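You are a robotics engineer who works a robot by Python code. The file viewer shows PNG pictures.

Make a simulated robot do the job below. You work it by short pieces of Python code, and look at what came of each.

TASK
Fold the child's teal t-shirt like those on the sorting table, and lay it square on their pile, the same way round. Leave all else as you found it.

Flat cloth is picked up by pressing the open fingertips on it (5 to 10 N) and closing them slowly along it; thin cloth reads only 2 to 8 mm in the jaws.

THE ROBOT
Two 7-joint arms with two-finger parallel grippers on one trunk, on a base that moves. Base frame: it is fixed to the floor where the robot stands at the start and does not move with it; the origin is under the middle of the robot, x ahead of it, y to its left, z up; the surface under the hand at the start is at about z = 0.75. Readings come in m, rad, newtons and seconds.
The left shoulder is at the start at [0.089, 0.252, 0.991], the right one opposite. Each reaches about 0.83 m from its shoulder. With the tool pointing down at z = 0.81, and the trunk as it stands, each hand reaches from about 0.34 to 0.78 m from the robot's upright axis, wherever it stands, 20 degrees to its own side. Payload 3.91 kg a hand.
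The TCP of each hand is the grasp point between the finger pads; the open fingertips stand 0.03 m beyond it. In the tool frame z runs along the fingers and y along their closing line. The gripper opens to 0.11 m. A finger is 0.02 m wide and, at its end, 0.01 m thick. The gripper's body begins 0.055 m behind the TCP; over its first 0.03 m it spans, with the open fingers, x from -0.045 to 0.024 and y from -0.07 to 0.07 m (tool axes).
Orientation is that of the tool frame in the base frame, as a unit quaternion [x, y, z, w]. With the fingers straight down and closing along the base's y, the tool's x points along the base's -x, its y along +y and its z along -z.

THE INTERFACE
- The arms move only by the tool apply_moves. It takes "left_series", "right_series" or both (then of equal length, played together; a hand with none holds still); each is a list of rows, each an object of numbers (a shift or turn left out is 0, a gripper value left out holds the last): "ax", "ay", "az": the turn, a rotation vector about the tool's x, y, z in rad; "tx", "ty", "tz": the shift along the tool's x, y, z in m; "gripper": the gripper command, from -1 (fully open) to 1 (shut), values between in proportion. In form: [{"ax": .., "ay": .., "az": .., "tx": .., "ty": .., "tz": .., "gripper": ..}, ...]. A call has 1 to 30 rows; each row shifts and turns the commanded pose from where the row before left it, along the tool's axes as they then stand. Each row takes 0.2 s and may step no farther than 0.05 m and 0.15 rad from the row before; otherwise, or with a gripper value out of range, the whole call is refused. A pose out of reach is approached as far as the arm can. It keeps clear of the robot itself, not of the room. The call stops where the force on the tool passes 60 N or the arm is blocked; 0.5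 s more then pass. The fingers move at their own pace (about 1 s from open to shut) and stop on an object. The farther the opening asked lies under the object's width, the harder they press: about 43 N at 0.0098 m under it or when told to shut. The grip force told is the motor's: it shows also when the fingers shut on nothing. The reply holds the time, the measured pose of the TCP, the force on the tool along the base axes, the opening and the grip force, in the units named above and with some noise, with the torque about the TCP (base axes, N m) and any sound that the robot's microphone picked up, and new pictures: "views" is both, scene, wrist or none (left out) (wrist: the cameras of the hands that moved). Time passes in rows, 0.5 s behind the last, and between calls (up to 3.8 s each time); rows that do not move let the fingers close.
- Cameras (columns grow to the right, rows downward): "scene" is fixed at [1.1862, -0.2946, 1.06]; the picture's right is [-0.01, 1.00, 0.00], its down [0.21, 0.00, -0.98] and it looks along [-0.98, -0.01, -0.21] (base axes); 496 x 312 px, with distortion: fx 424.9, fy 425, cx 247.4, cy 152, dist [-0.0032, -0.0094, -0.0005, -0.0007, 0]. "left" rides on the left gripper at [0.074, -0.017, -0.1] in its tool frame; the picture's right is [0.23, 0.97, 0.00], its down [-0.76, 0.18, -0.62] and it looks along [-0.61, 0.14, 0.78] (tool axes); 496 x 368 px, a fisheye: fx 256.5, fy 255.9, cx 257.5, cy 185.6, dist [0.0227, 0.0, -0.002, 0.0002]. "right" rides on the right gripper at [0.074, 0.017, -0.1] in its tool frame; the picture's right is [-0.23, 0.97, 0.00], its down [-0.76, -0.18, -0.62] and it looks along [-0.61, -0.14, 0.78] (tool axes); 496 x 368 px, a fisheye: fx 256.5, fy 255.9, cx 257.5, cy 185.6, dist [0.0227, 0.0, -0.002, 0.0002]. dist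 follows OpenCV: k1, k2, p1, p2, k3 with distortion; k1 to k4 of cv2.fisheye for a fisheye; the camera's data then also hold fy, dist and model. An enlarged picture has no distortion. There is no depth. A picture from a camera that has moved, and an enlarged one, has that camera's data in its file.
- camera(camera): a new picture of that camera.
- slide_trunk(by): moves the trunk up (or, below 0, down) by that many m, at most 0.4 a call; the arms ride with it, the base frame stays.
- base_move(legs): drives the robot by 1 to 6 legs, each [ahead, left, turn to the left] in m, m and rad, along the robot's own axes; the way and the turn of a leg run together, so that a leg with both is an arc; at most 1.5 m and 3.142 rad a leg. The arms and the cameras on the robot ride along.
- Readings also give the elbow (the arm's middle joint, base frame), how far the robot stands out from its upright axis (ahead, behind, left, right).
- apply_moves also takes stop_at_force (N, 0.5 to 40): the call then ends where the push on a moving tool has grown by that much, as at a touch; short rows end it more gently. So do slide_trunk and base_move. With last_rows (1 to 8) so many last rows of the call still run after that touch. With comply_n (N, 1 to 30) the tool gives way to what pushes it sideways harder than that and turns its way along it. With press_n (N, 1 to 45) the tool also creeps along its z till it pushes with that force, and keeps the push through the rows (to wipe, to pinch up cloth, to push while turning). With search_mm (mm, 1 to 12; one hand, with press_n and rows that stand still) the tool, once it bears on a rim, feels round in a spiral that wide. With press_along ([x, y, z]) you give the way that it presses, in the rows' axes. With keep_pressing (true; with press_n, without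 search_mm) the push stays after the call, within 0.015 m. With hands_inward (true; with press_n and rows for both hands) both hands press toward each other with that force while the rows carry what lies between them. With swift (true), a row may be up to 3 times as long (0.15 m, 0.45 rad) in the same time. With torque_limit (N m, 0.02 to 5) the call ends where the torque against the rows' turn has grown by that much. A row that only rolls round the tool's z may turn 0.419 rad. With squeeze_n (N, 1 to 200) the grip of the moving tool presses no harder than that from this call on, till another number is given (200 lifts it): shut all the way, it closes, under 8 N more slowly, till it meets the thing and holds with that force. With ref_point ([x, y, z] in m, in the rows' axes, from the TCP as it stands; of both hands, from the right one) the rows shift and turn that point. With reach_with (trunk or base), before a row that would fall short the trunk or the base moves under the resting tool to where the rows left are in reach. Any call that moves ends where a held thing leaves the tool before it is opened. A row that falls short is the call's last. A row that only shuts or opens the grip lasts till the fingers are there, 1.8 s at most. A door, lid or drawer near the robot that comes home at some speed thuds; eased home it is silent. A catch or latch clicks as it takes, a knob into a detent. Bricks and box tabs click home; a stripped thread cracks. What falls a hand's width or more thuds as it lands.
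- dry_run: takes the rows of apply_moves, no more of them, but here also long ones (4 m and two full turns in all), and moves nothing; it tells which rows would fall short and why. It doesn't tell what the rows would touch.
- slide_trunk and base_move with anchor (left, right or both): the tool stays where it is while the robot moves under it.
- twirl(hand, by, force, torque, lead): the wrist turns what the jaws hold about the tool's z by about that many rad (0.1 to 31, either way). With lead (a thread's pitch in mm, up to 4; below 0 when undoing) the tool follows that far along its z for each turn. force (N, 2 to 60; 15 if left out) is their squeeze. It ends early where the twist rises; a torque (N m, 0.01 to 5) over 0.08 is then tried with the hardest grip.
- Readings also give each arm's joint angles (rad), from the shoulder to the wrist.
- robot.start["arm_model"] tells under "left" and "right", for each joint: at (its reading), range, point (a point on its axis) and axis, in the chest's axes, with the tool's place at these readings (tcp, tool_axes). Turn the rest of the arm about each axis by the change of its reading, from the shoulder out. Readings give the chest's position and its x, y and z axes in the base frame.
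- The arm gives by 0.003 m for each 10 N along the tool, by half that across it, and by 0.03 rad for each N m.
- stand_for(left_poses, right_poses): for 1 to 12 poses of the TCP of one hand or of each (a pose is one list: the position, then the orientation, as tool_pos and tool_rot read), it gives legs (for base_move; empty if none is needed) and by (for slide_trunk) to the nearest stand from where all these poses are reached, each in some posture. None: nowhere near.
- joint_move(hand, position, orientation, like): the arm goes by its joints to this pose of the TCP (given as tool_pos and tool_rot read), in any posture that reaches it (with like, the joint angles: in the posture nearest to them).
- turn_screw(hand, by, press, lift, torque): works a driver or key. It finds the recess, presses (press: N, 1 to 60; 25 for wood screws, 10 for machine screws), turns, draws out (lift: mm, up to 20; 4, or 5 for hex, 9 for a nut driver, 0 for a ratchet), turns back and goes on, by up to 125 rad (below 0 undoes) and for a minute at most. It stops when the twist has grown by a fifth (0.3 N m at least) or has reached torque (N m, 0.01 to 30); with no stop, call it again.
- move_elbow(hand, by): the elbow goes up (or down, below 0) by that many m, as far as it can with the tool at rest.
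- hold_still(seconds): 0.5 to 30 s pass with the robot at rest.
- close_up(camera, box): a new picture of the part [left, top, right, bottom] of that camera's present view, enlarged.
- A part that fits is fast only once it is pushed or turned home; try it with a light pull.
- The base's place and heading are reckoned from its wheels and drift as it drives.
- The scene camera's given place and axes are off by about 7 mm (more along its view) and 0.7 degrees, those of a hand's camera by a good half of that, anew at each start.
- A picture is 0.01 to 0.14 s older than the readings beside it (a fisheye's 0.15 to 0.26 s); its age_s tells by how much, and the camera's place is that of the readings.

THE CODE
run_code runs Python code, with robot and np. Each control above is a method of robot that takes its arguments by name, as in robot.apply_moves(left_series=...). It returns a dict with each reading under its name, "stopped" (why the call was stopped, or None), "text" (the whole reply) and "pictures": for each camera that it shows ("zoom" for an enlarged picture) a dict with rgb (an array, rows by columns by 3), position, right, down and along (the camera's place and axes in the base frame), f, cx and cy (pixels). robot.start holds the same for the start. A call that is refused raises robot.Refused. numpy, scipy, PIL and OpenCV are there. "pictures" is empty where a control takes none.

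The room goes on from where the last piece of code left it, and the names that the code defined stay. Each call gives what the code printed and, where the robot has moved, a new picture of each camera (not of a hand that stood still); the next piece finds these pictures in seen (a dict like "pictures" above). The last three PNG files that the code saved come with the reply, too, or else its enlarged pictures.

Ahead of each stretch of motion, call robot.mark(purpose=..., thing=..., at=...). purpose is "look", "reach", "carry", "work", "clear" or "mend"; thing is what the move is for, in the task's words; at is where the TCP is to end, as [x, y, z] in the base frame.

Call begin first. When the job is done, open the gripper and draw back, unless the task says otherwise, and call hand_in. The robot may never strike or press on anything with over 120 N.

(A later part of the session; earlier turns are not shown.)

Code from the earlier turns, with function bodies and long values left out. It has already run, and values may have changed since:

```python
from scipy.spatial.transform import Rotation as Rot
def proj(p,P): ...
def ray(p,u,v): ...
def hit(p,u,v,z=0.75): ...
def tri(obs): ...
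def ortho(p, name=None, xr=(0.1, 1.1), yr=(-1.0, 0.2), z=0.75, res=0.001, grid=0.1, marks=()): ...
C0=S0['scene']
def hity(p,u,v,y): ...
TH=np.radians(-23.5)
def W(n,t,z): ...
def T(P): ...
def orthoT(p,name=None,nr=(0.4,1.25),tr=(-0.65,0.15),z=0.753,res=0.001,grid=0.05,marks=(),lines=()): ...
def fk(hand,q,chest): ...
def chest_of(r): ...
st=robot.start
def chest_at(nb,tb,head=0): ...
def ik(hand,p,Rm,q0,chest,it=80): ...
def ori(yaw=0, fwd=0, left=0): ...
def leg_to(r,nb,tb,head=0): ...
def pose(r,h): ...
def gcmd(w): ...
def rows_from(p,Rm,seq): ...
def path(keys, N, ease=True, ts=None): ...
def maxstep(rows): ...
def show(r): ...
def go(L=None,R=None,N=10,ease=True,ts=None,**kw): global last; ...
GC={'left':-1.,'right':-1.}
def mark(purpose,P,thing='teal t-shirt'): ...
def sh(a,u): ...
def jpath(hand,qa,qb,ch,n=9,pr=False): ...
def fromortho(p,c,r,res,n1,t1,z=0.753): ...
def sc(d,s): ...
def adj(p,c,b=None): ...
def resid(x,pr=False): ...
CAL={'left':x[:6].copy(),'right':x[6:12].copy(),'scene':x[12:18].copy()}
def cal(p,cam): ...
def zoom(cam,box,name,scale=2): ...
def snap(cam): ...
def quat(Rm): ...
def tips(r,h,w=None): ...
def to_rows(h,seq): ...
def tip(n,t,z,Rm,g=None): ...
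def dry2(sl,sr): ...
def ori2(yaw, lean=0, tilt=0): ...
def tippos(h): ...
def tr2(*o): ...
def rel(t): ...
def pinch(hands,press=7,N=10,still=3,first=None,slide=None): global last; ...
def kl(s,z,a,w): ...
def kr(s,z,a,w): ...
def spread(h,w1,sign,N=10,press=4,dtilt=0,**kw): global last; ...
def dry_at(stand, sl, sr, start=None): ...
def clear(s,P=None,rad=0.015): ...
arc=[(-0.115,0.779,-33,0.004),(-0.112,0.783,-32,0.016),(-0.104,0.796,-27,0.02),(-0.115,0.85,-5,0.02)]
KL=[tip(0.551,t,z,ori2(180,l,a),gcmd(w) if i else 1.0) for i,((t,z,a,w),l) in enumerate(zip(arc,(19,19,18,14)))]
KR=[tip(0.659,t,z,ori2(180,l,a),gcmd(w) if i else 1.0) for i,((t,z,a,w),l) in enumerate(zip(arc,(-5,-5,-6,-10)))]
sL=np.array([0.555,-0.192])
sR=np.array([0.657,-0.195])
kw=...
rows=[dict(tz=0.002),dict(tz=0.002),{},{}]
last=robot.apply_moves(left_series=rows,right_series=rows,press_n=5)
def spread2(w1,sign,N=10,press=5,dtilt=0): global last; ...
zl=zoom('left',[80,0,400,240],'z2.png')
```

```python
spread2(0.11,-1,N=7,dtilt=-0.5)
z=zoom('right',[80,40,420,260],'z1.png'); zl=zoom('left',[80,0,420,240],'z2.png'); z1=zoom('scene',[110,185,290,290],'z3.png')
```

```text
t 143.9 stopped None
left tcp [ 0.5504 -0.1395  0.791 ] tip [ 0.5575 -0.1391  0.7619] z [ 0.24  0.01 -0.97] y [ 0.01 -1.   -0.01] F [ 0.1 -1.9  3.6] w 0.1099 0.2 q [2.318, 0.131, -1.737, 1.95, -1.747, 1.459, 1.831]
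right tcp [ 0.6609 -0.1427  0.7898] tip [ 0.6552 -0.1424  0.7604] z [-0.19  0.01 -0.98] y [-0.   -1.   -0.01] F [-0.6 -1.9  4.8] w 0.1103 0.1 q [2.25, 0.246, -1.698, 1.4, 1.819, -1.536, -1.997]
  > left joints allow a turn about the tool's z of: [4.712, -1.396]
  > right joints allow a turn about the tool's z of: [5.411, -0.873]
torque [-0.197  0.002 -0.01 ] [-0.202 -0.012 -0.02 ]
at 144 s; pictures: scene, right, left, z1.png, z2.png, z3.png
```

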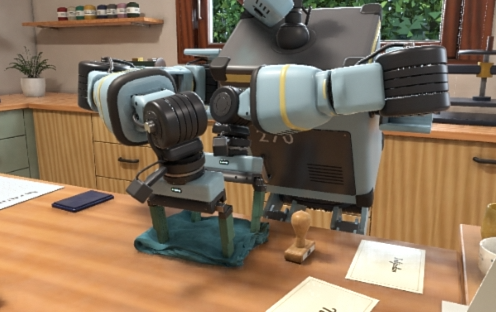

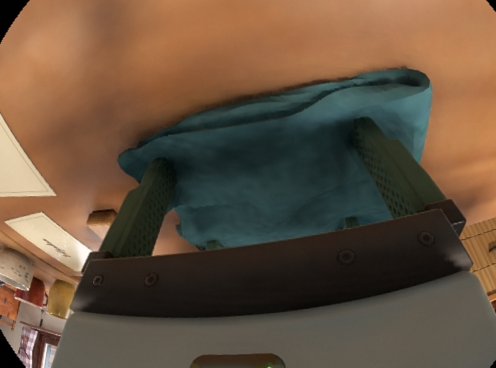

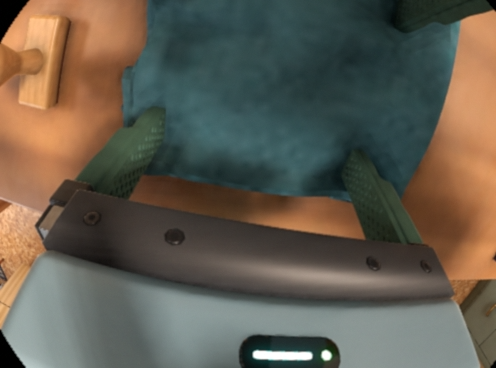

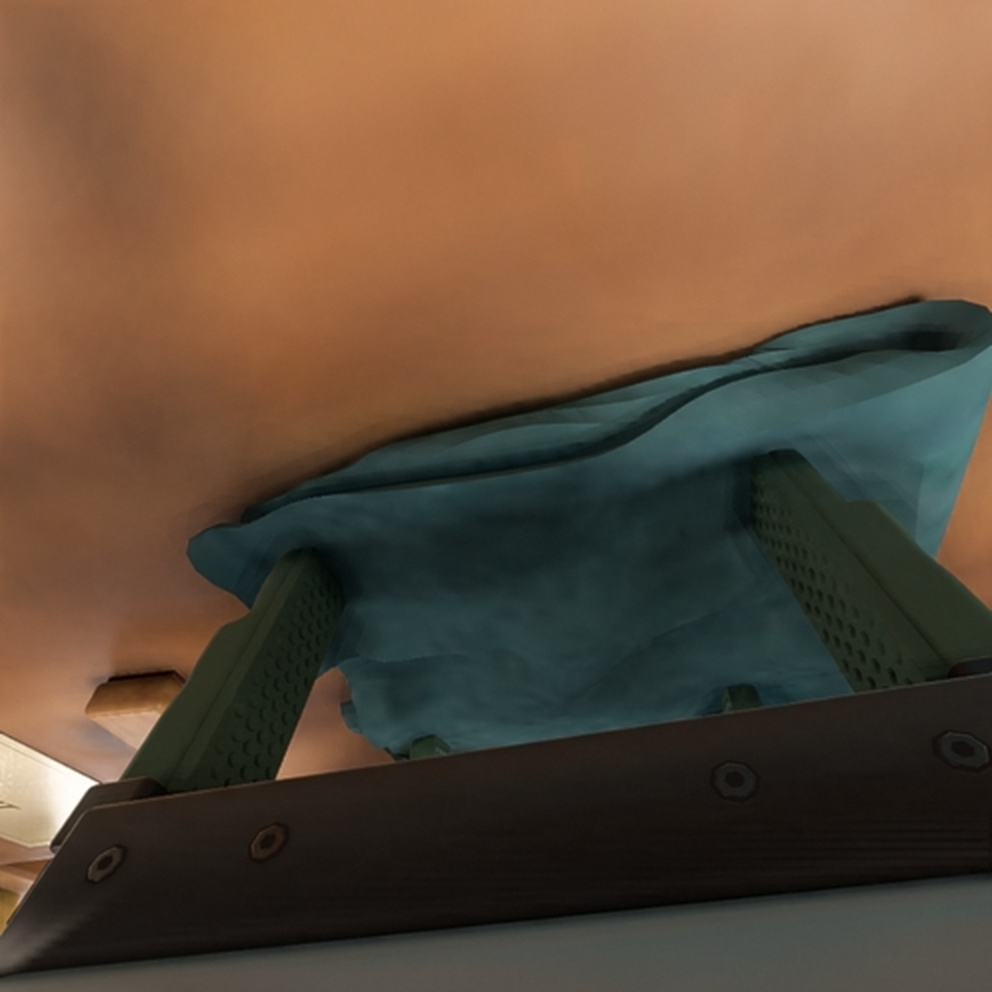

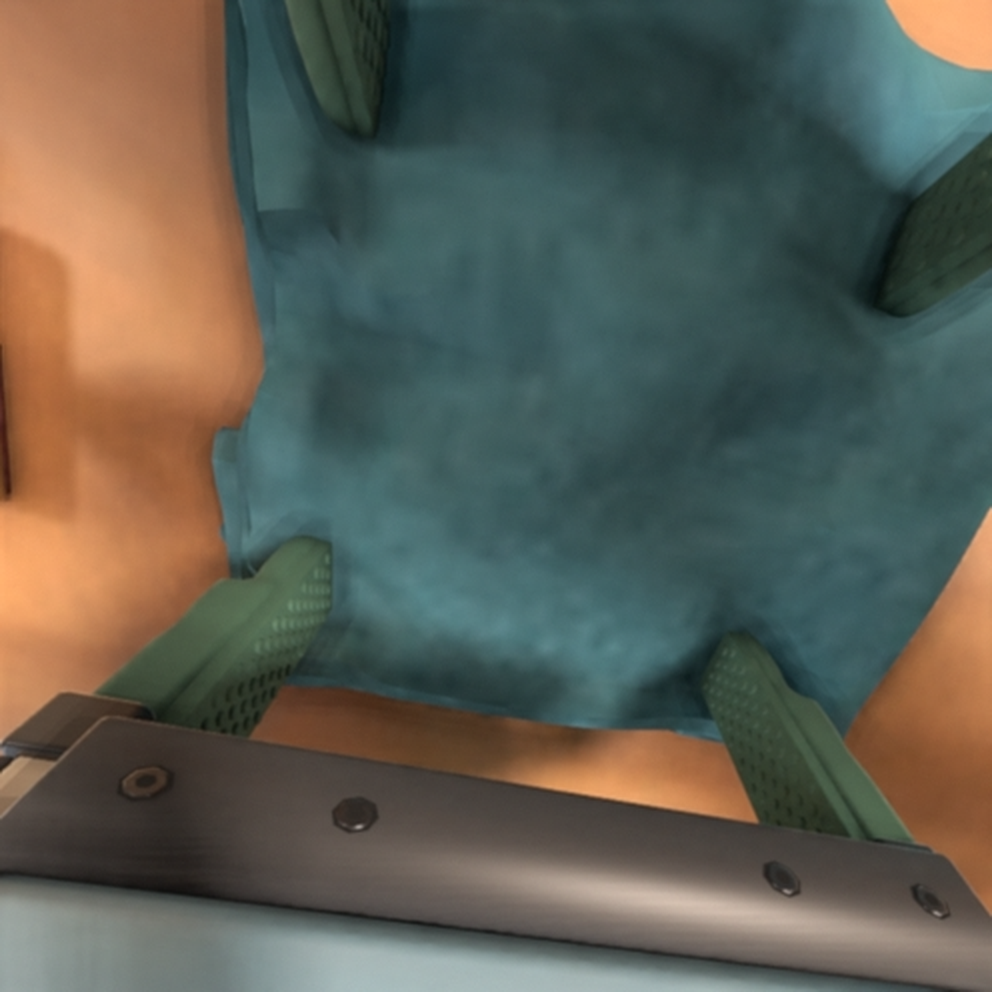

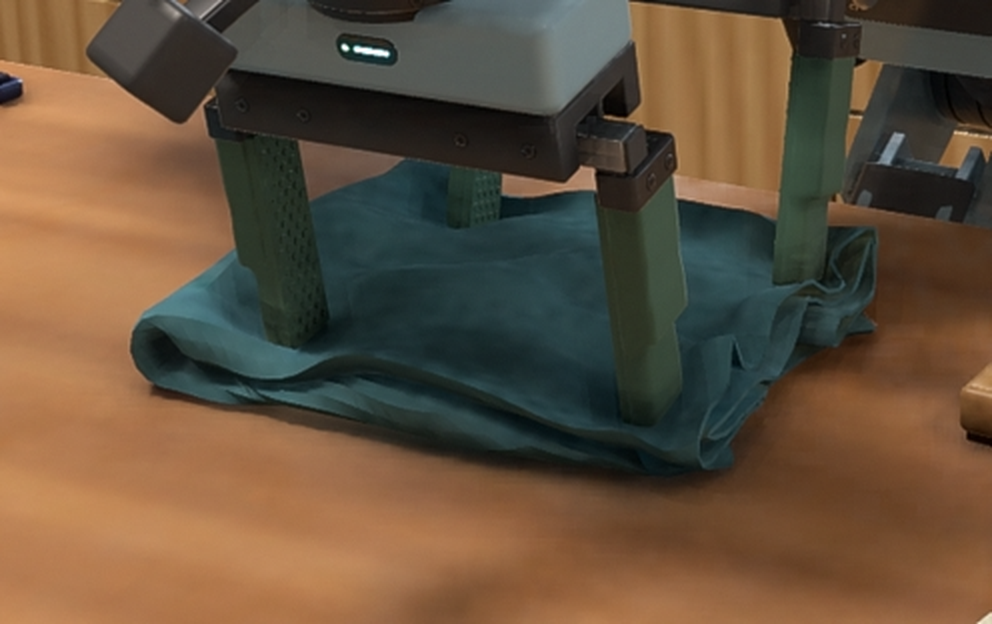

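```python
tl,tr_=tippos('left'),tippos('right')
mark('clear',W(0.55,-0.15,0.88))
kw=dict(L=[tip(tl[0]-0.004,tl[1],0.795,ori2(180,14,1)),tip(0.549,-0.145,0.85,ori2(180,11,5),gcmd(0.05))],R=[tip(tr_[0]+0.004,tr_[1],0.795,ori2(180,-11,1)),tip(0.670,-0.145,0.85,ori2(180,-8,5),gcmd(0.05))],N=7,ts=[0,0.4,1])
go(dry=True,**kw); go(**kw)
z=zoom('right',[110,10,380,240],'z1.png'); zl=zoom('left',[100,0,400,220],'z2.png'); orthoT(zl,'a.png',nr=(0.48,0.72),tr=(-0.3,-0.02),z=0.768,res=0.0003); z1=zoom('scene',[110,185,290,290],'z3.png')
```

```text
every row is in reach
t 145.8 stopped None
left tcp [ 0.5457 -0.1488  0.8771] tip [ 0.5515 -0.1459  0.8478] z [ 0.19  0.09 -0.98] y [-0.01 -1.   -0.1 ] F [ 0.7  0.4 -0.4] w 0.0505 0.0 q [2.452, 0.08, -1.588, 1.855, -1.504, 1.632, 1.74]
right tcp [ 0.6744 -0.1479  0.8778] tip [ 0.6701 -0.1451  0.8482] z [-0.14  0.09 -0.99] y [ 0.01 -1.   -0.09] F [ 0.2 -0.6  0.9] w 0.0503 0.1 q [2.365, 0.297, -1.597, 1.4, 1.892, -1.599, -2.037]
  > left joints allow a turn about the tool's z of: [4.712, -1.222]
  > right joints allow a turn about the tool's z of: [5.411, -0.873]
at 146 s; pictures: scene, right, left, z2.png, a.png, z3.png
```

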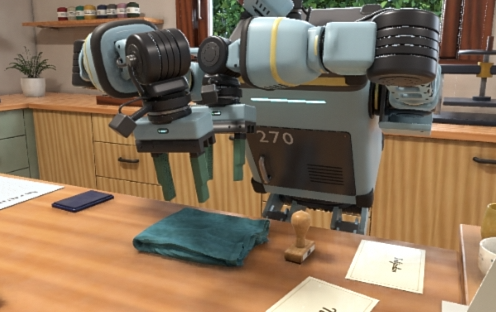

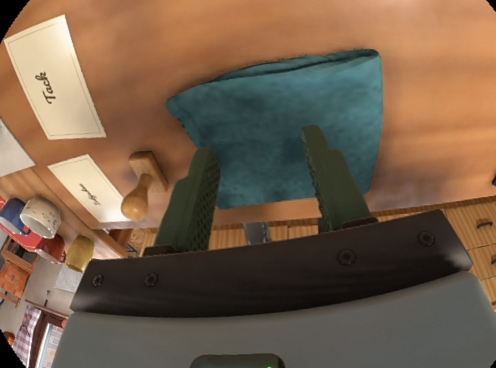

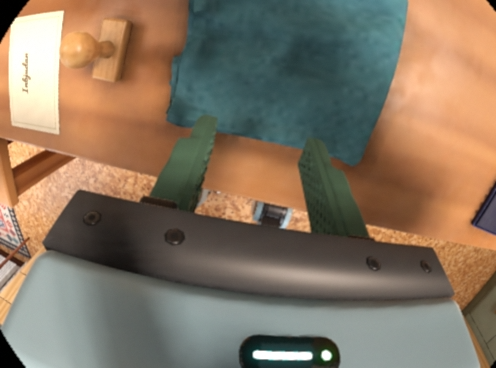

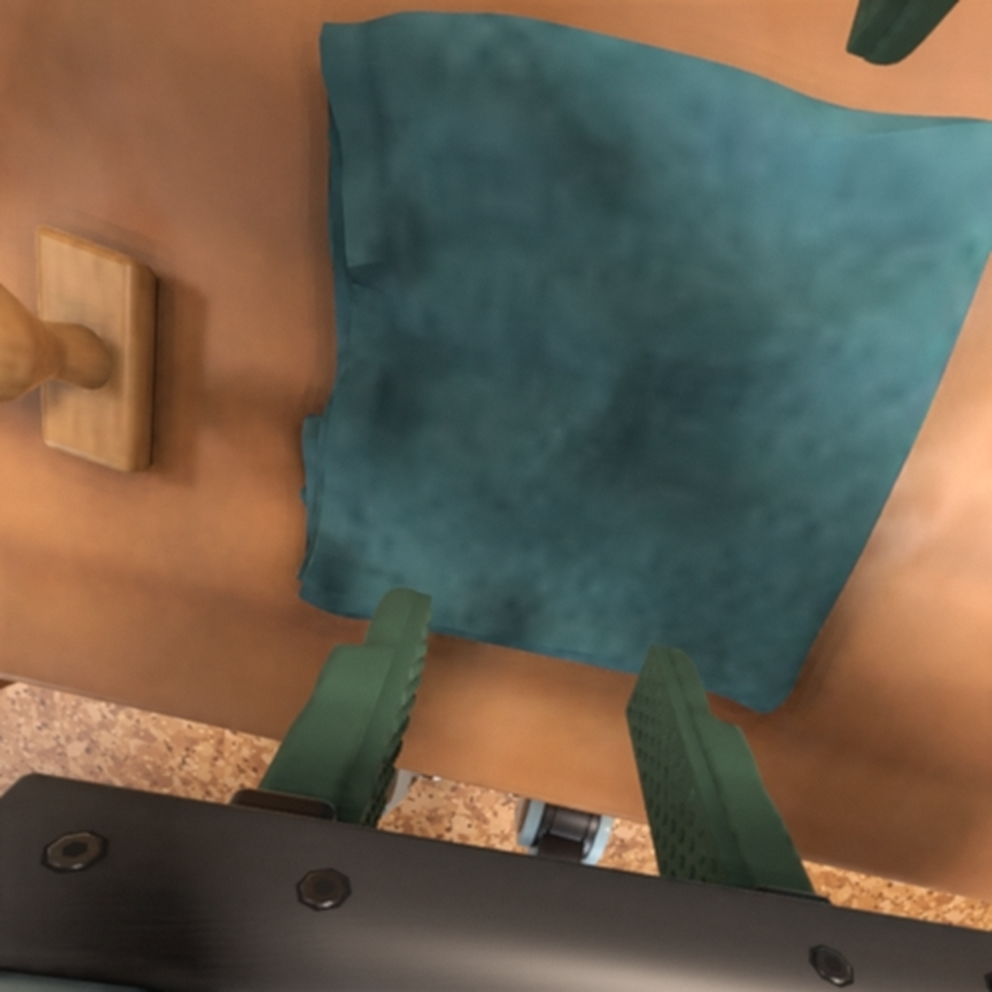

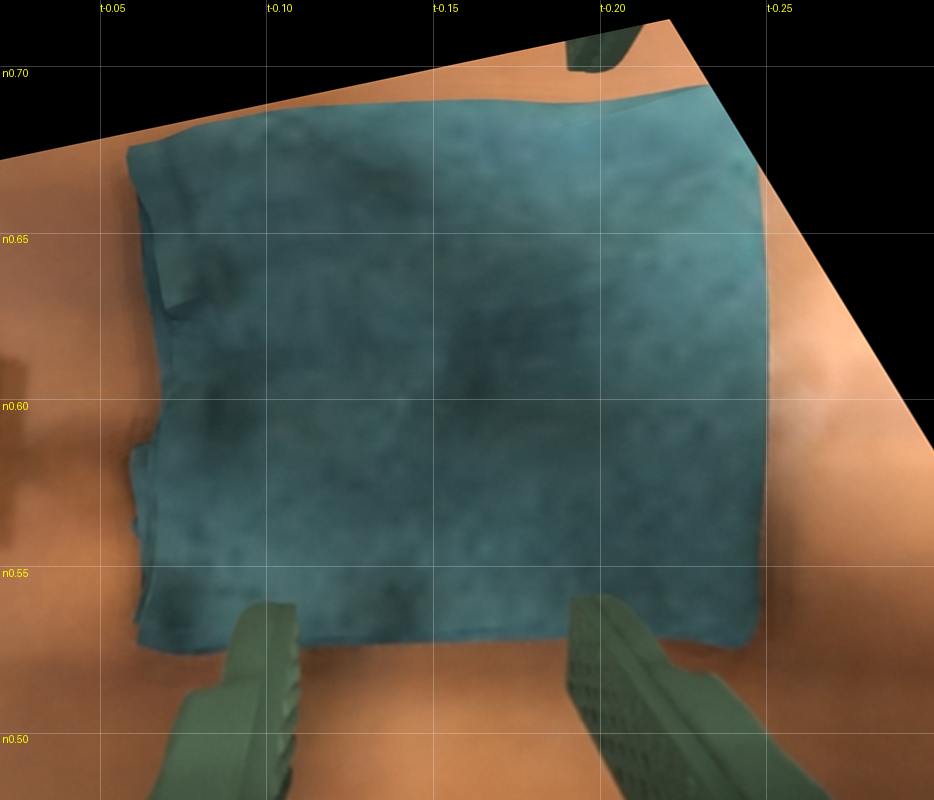

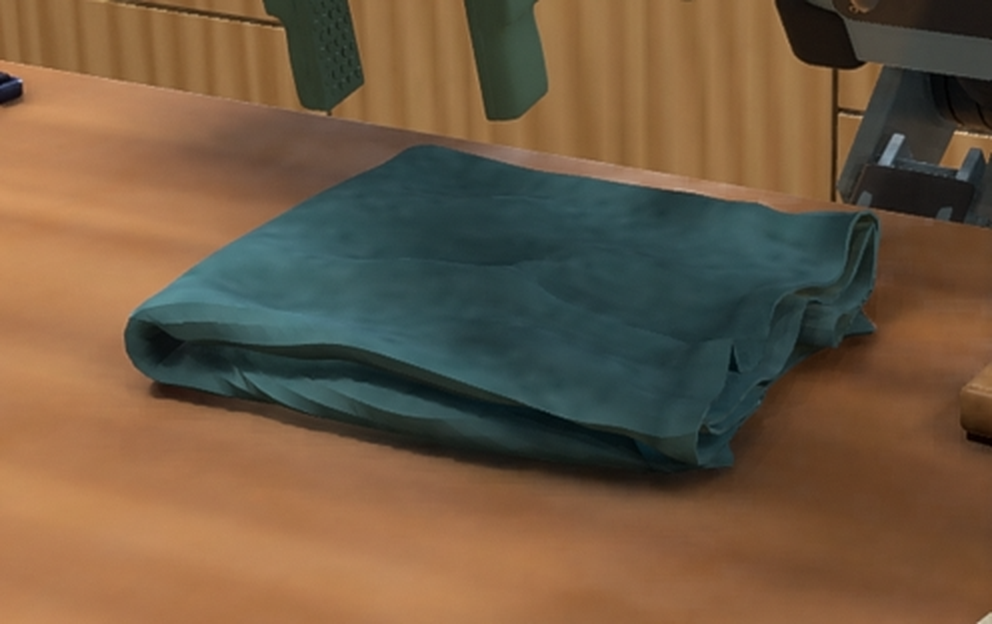

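```python
for tb in(-0.24,-0.27,-0.30):
  for tilt in(45,):
    d=tb+0.114
    sl=[tip(0.548,-0.16+d,0.85,ori2(180,10,25)),tip(0.548,-0.255,0.80,ori2(180,9,tilt)),tip(0.548,-0.24,0.77,ori2(180,9,tilt)),tip(0.548,-0.20,0.88,ori2(180,9,30)),tip(0.57,-0.17,0.985,ori2(165,9,30)),tip(0.66,-0.2,0.99,ori2(90,9,35))]
    sr=[tip(0.67,-0.16+d,0.85,ori2(180,-7,25)),tip(0.67,-0.255,0.80,ori2(180,-7,tilt)),tip(0.67,-0.24,0.77,ori2(180,-7,tilt)),tip(0.67,-0.20,0.88,ori2(180,-7,30)),tip(0.688,-0.2,0.985,ori2(165,-7,30)),tip(0.66,-0.322,0.99,ori2(90,-7,35))]
    print(tb,tilt,dry_at((0.128,tb,0.4),sl,sr))
for nb in(0.29,0.31,0.33):
  for tilt in(25,32,40):
    pts=[(0.96,0.97,35),(1.05,0.89,tilt),(1.14,0.812,tilt),(1.17,0.815,tilt+10)]
    sl=[tip(nb+0.45,-0.18+0.04,0.95,ori2(135,9,20))]+[tip(n,-0.12,z,ori2(90,8,a)) for n,z,a in pts]; sr=[tip(nb+0.55,-0.18-0.06,0.95,ori2(135,-8,20))]+[tip(n,-0.242,z,ori2(90,-8,a)) for n,z,a in pts]
    print(nb,tilt,dry_at((nb,-0.18,0),sl,sr)[:330].replace('\n',' | '))
zb=zoom('scene',[240,90,400,240],'z1.png')
```

```text
-0.24 45 left hand would fall short: row 2, 3, 5, 6 (row 2: the arm would meet the robot's body; short by 0.046 m and 0.262 rad; another posture of the arm reaches the last pose; with reach_with the robot looks for a place from which the rows are in reach)
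-0.27 45 left hand would fall short: row 2 (row 2: the arm would meet the robot's body; short by 0.032 m and 0.157 rad; another posture of the arm reaches the last pose; with reach_with the robot looks for a place from which the rows are in reach)
-0.3 45 every row is in reach
0.29 25 left hand would fall short: row 4, 5 (row 4: the arm is stretched; short by 0.061 m and 0.0 rad; no clear posture reaches the last pose from here; it does with the base 0.1 m ahead and 0.0 to the left; with reach_with the robot looks for a place from which the rows are in reach) | right hand would fall short: row 4, 5 (row 4: the 
0.29 32 left hand would fall short: row 4, 5 (row 4: the arm is stretched; short by 0.025 m and 0.0 rad; the last pose is in reach with the trunk moved by -0.1 m; with reach_with the robot looks for a place from which the rows are in reach) | right hand would fall short: row 4, 5 (row 4: the arm is stretched; short by 0.029 m and 0.0 rad;
0.29 40 every row is in reach
0.31 25 left hand would fall short: row 4, 5 (row 4: the arm is stretched; short by 0.03 m and 0.0 rad; the last pose is in reach with the trunk moved by -0.1 m; with reach_with the robot looks for a place from which the rows are in reach) | right hand would fall short: row 4, 5 (row 4: the arm is stretched; short by 0.036 m and 0.0 rad; 
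0.31 32 every row is in reach
0.31 40 every row is in reach
0.33 25 right hand would fall short: row 4 (row 4: the arm is stretched; short by 0.007 m and 0.0 rad; another posture of the arm reaches the last pose; with reach_with the robot looks for a place from which the rows are in reach)
0.33 32 every row is in reach
0.33 40 every row is in reach
at 146 s; pictures: scene, z1.png
```

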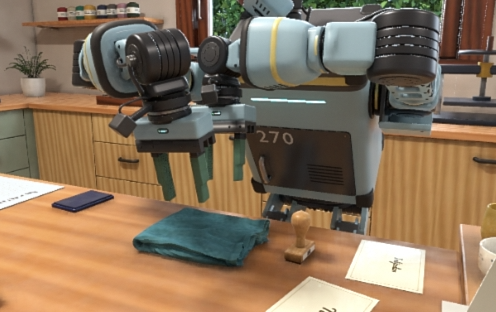

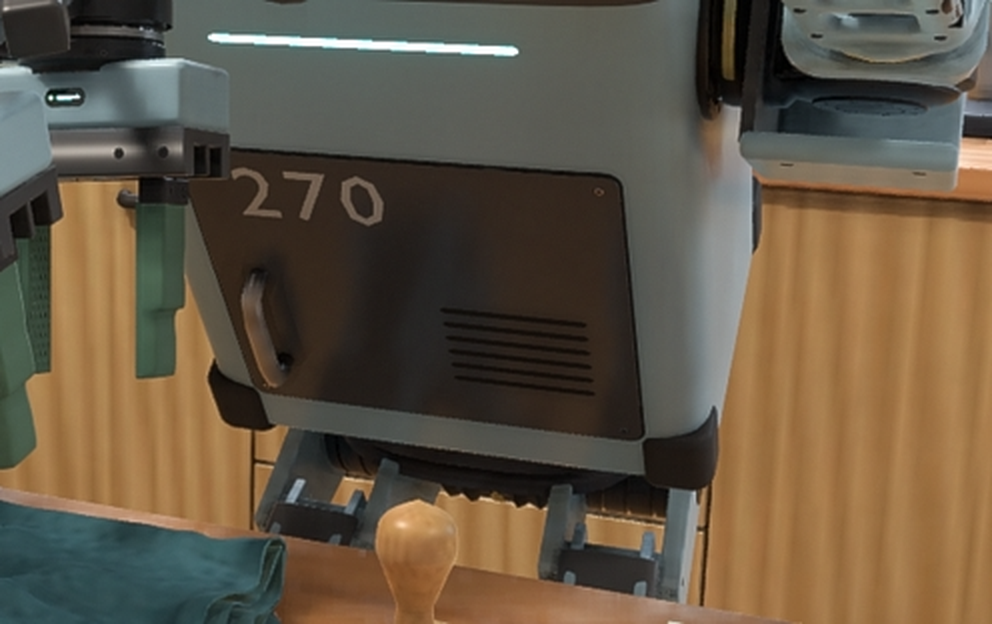

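```python
def inrobot(p,r):
    x,y,h=r['robot x, y, heading']; Rz=Rot.from_euler('z',-h).as_matrix(); q=dict(p)
    q['position']=Rz@(p['position']-[x,y,0])
    for k in('right','down','along'): q[k]=Rz@p[k]
    return q
Ca=inrobot(adj(C0,CAL['scene']),st); Cb=inrobot(zb,last)
for a,b in[((1268,386),(598,191)),((1196,545),(625,430)),((940,541),(268,385)),((985,468),(255,272)),((975,538),(275,380)),((985,500),(250,320))]:
    X,e=tri([(Ca,a[0]/3,a[1]/3),(Cb,b[0]/2,b[1]/2)]); print(X.round(3),e)
print(last['chest position'],last['chest axes'],last['stands out'])
```

```text
[0.14  0.12  0.895] [array([-0.1,  0.5]), array([ 0.2, -1.1])]
[0.004 0.121 0.72 ] [array([-0.1,  0.2]), array([ 0.1, -0.4])]
[-0.004 -0.123  0.717] [array([-0.1,  0.5]), array([ 0.3, -1. ])]
[ 0.085 -0.099  0.814] [array([-0.2, -0.8]), array([0.1, 1.7])]
[ 0.048 -0.099  0.736] [array([-0.1,  0.1]), array([ 0.2, -0.3])]
[ 0.092 -0.099  0.785] [array([-0.2, -0.5]), array([0.1, 0.9])]
[0.1373, -0.1811, 1.0043] [[0.7444, -0.314, -0.5893], [0.3885, 0.9214, -0.0001], [0.543, -0.2289, 0.8079]] [0.665, 0.321, 0.318, 0.386]
at 146 s; pictures: none, as the robot has not moved
```

```python
mark('reach',W(0.546,-0.335,0.877))
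last=robot.base_move(legs=[[-0.001,-0.188,0.0]]); show(last); x,y,h=last['robot x, y, heading']; print(T([x,y,0]),np.degrees(h-TH))
orthoT(snap('left'),'a.png',nr=(0.44,0.74),tr=(-0.55,-0.0),z=0.764,res=0.0005); orthoT(snap('right'),'b.png',nr=(0.44,0.74),tr=(-0.55,-0.0),z=0.764,res=0.0005)
zl=zoom('left',[20,0,240,190],'z2.png')
```

```text
t 148.2 stopped None
left tcp [ 0.5452 -0.3444  0.877 ] tip [ 0.5511 -0.3416  0.8477] z [ 0.19  0.09 -0.98] y [-0.01 -1.   -0.1 ] F [ 0.3  0.6 -0.1] w 0.0505 0.1 q [2.452, 0.08, -1.588, 1.855, -1.504, 1.632, 1.74]
right tcp [ 0.6756 -0.345   0.877 ] tip [ 0.6713 -0.3422  0.8474] z [-0.14  0.09 -0.99] y [ 0.   -1.   -0.09] F [-0.2  0.4  0.5] w 0.0503 0.0 q [2.365, 0.298, -1.597, 1.401, 1.892, -1.599, -2.035]
[ 0.12317822 -0.3091213   0.        ] 0.295209297201659
at 148 s; pictures: scene, right, left, a.png, b.png, z2.png
```

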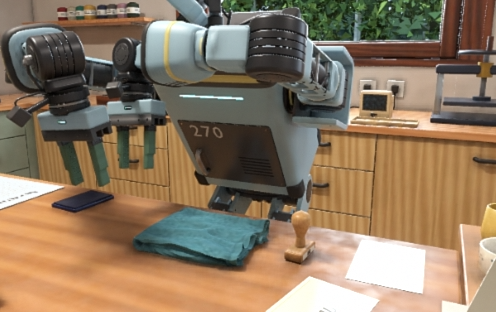

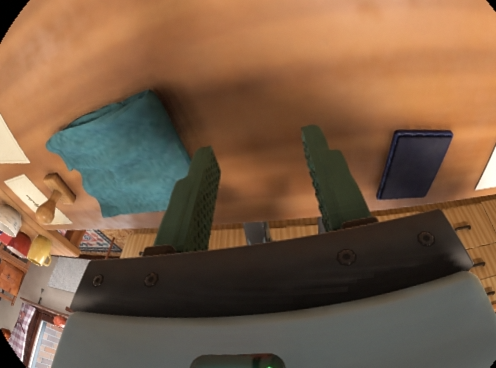

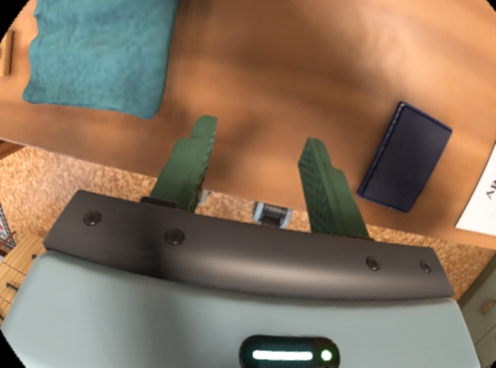

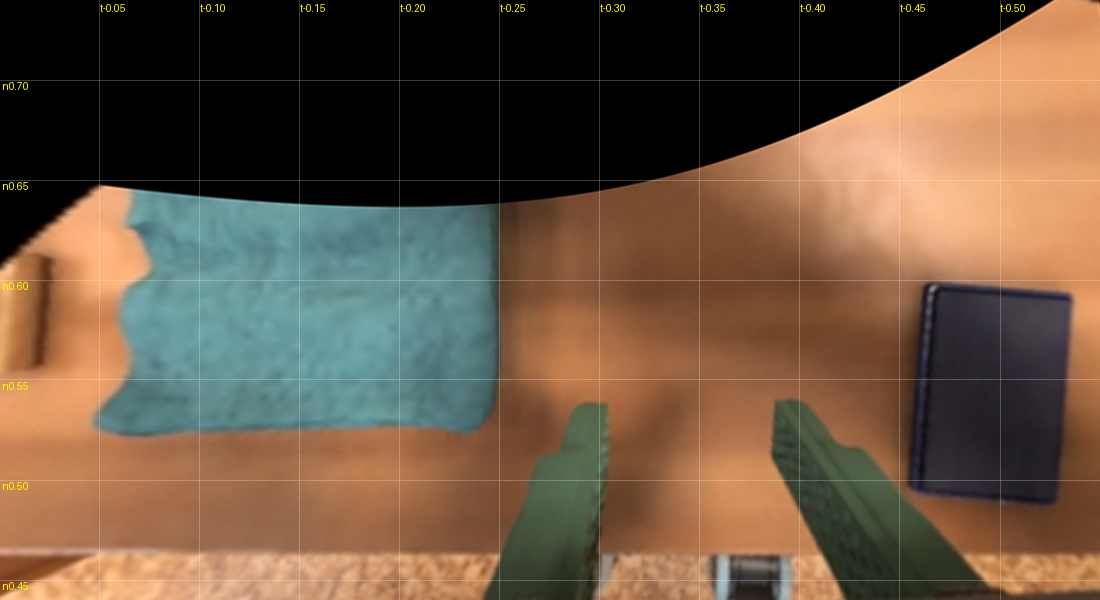

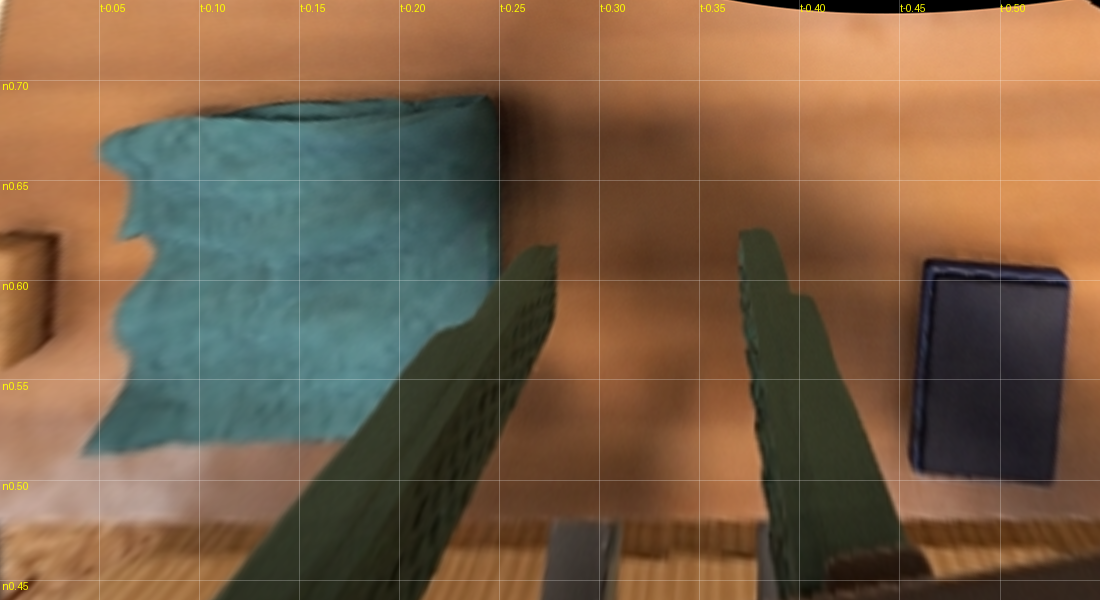

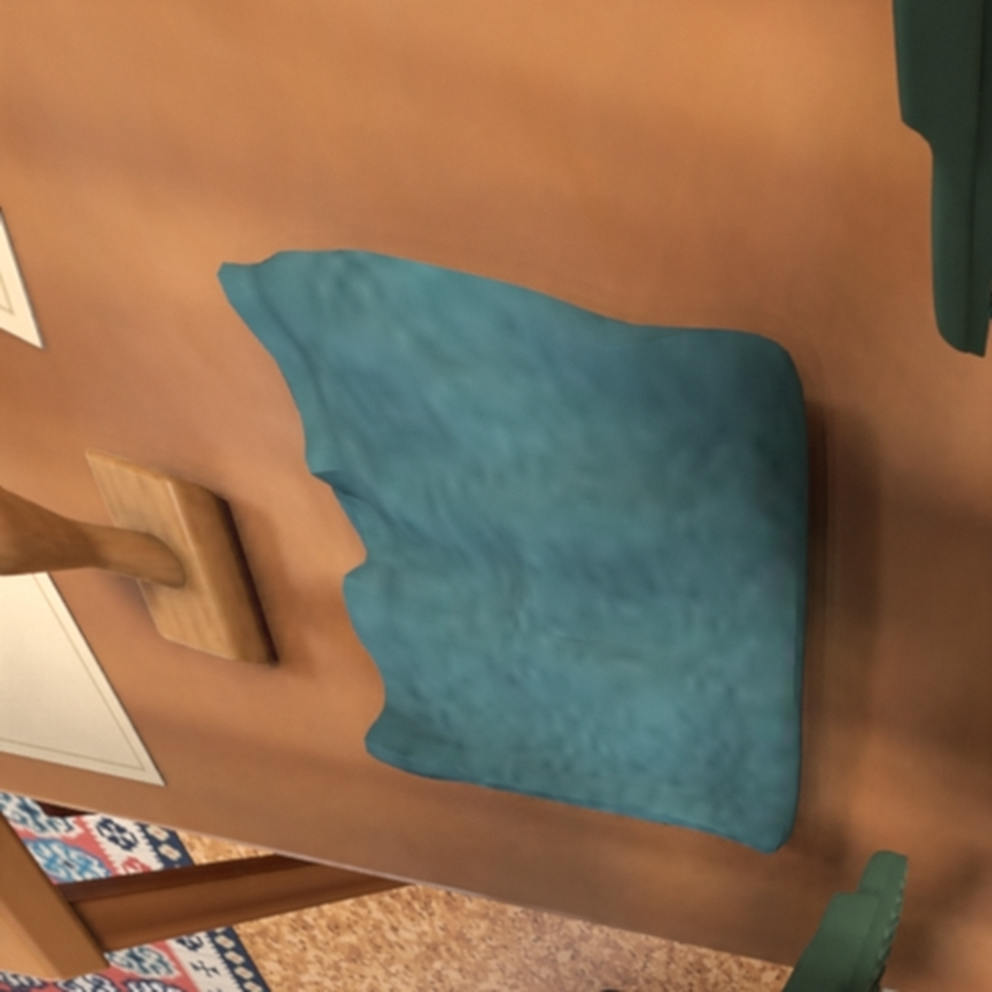

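```python
pL_=np.array([0.548,-0.2365]); pR_=np.array([0.668,-0.2375])
OL=ori2(180,10,20); OR=ori2(180,-7,20)
mark('reach',tip(*pL_,0.762,OL)[0])
kw=dict(L=[tip(pL_[0]-0.003,pL_[1]-0.018,0.80,ori2(180,10,18),gcmd(0.038)),tip(*pL_,0.766,OL,gcmd(0.037))],R=[tip(pR_[0]+0.002,pR_[1]-0.018,0.80,ori2(180,-7,18),gcmd(0.038)),tip(*pR_,0.766,OR,gcmd(0.037))],N=9,ts=[0,0.6,1])
go(dry=True,**kw); go(**kw)
rows=[dict(tz=0.002),dict(tz=0.001),{}]
last=robot.apply_moves(left_series=rows,right_series=rows,press_n=4); show(last); print('torque',T(last['left_wrist_torque']).round(3),T(last['right_wrist_torque']).round(3))
z=zoom('right',[150,50,340,220],'z1.png'); zl=zoom('left',[150,0,340,210],'z2.png'); z1=zoom('scene',[100,185,230,275],'z3.png')
```

```text
every row is in reach
t 150.5 stopped None
left tcp [ 0.5436 -0.2467  0.7933] tip [ 0.5489 -0.2368  0.7655] z [ 0.18  0.33 -0.93] y [-0.   -0.94 -0.34] F [ 1.1  0.  -0.8] w 0.0374 0.0 q [2.368, 0.209, -1.801, 2.021, -1.611, 1.696, 1.752]
right tcp [ 0.6723 -0.2497  0.7969] tip [ 0.6686 -0.2396  0.7689] z [-0.12  0.34 -0.93] y [ 0.   -0.94 -0.34] F [0.3 0.6 0.2] w 0.0374 0.2 q [2.155, 0.175, -1.567, 1.344, 1.787, -1.292, -2.032]
  > left joints allow a turn about the tool's z of: [4.712, -1.222]
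  > right joints allow a turn about the tool's z of: [5.411, -0.873]
t 151.5 stopped None
left tcp [ 0.5445 -0.2458  0.7883] tip [ 0.55   -0.236   0.7605] z [ 0.18  0.33 -0.93] y [-0.   -0.94 -0.33] F [ 0.3 -1.   5.2] w 0.0374 0.0 q [2.36, 0.216, -1.808, 2.025, -1.627, 1.689, 1.754]
right tcp [ 0.6716 -0.2462  0.7888] tip [ 0.6679 -0.2361  0.7608] z [-0.12  0.34 -0.93] y [ 0.   -0.94 -0.34] F [ 0.7 -0.   2.4] w 0.0373 0.1 q [2.143, 0.168, -1.573, 1.337, 1.775, -1.283, -2.032]
  > left joints allow a turn about the tool's z of: [4.712, -1.222]
  > right joints allow a turn about the tool's z of: [5.411, -0.873]
torque [-0.071  0.013  0.   ] [-0.02 -0.03  0.07]
at 151 s; pictures: scene, right, left, z1.png, z2.png, z3.png
```

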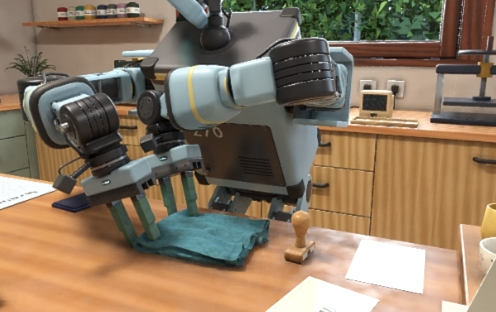

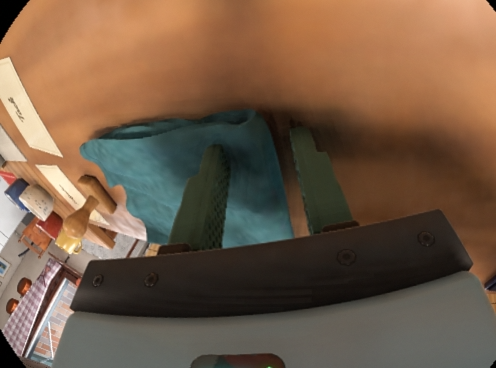

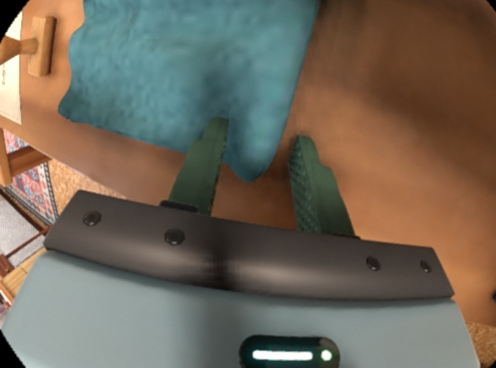

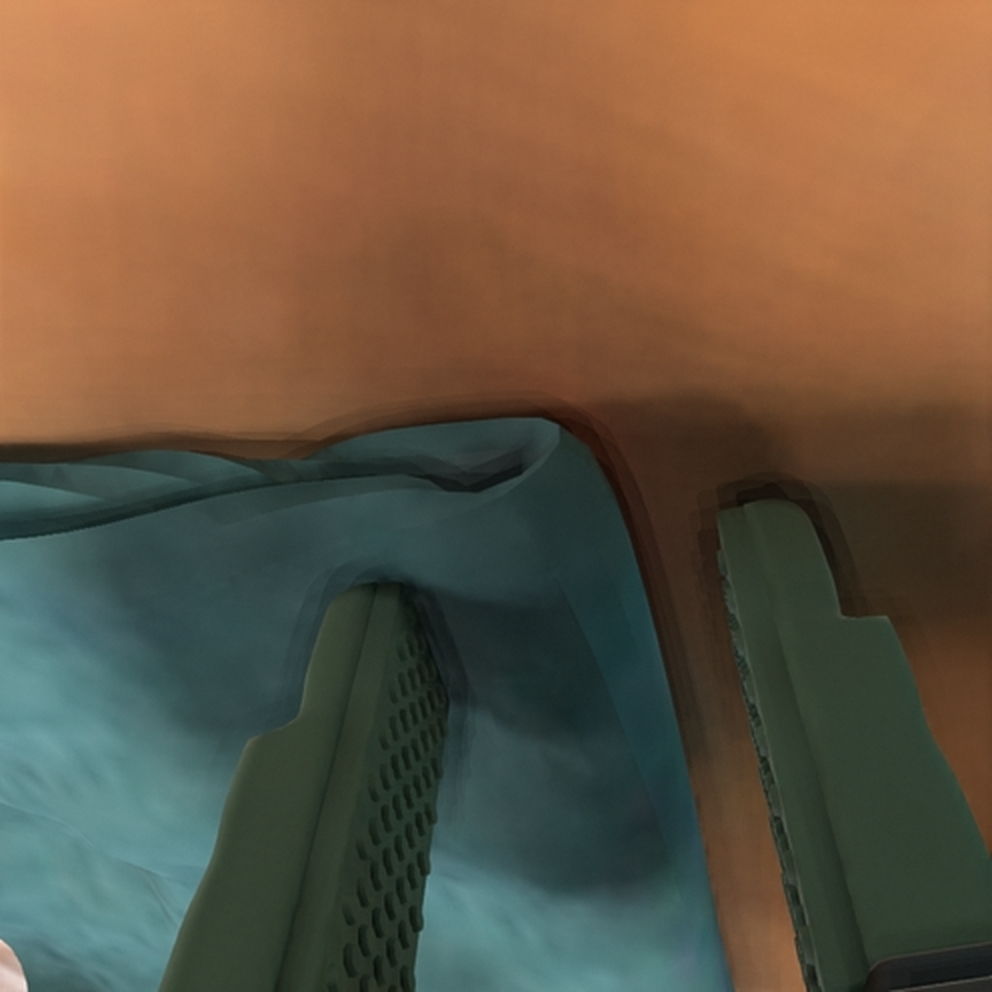

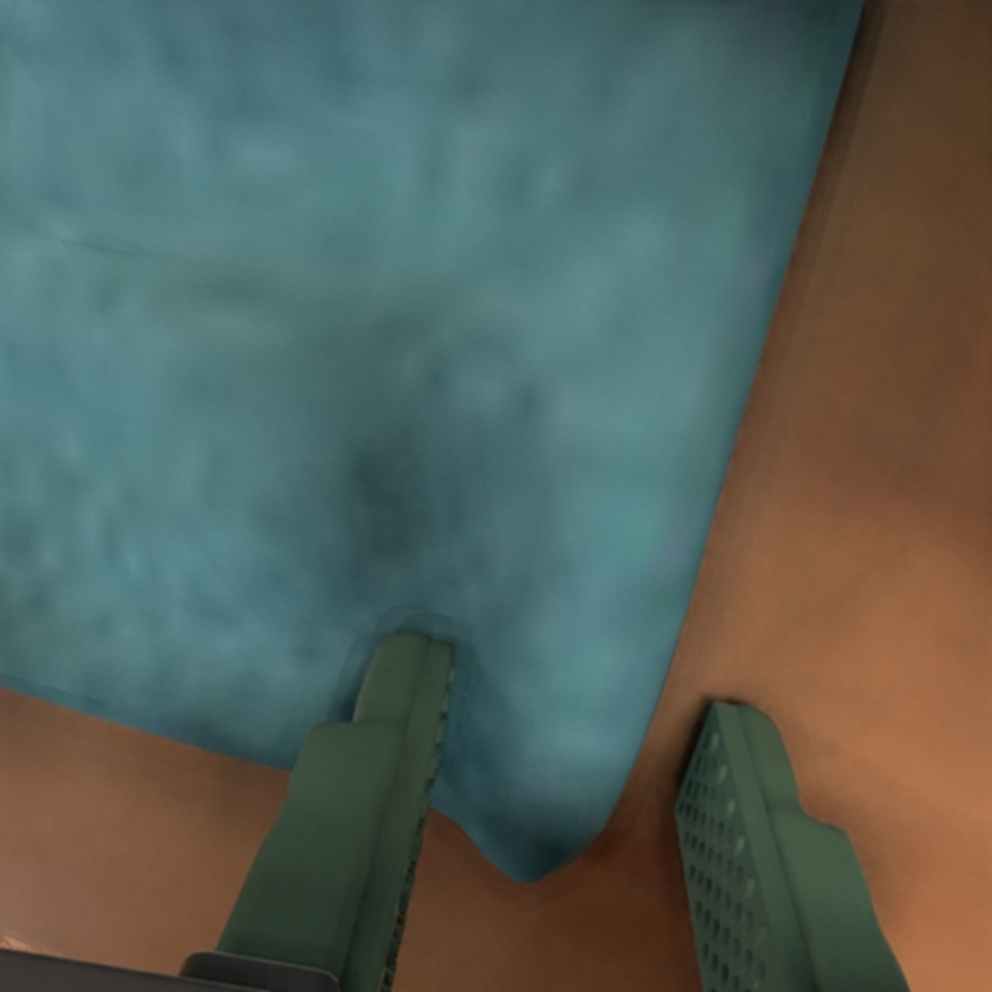

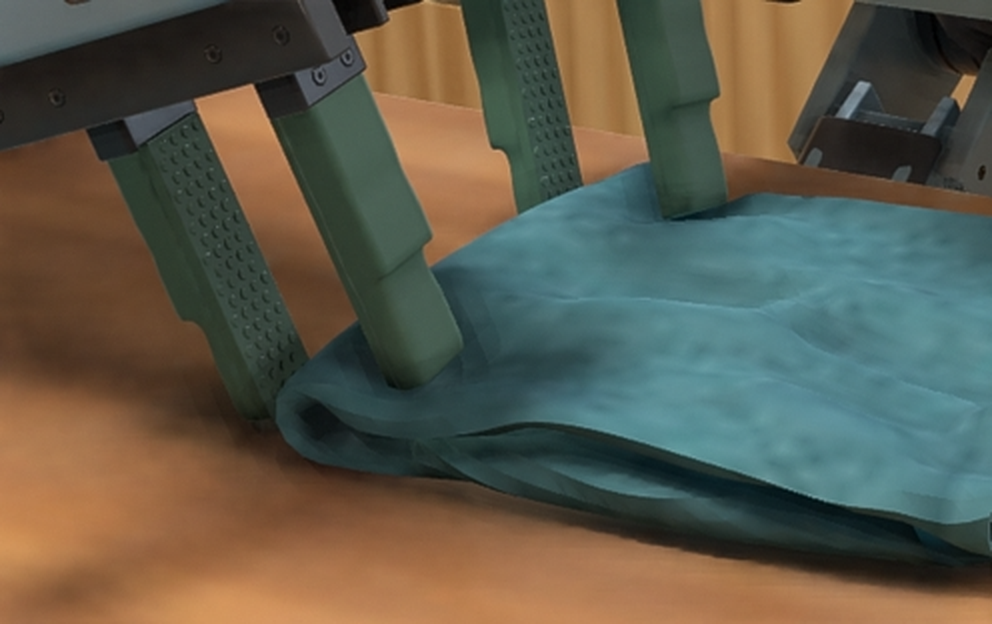

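```python
tl,tr_=tippos('left'),tippos('right')
mark('work',tip(tl[0],tl[1]+0.008,0.759,OL)[0])
go(L=[tip(tl[0],tl[1]+0.008,0.759,OL,1.0)],R=[tip(tr_[0],tr_[1]+0.008,0.759,OR,1.0)],N=9,ease=False)
z=zoom('right',[170,60,340,210],'z1.png'); zl=zoom('left',[170,0,340,210],'z2.png'); z1=zoom('scene',[100,185,230,275],'z3.png')
```

```text
t 153.7 stopped None
left tcp [ 0.5438 -0.2366  0.7868] tip [ 0.549  -0.2264  0.759 ] z [ 0.17  0.34 -0.93] y [ 0.   -0.94 -0.34] F [-1.  -0.5  4. ] w 0.0078 17.4 q [2.358, 0.234, -1.817, 2.032, -1.625, 1.693, 1.745]
right tcp [ 0.6714 -0.2386  0.7875] tip [ 0.6678 -0.2283  0.7595] z [-0.12  0.34 -0.93] y [-0.   -0.94 -0.34] F [-0.6 -0.9  3.2] w 0.0078 18.3 q [2.138, 0.145, -1.569, 1.318, 1.768, -1.279, -2.03]
  > left joints allow a turn about the tool's z of: [4.712, -1.222]
  > right joints allow a turn about the tool's z of: [5.411, -0.873]
at 154 s; pictures: scene, right, left, z1.png, z2.png, z3.png
```

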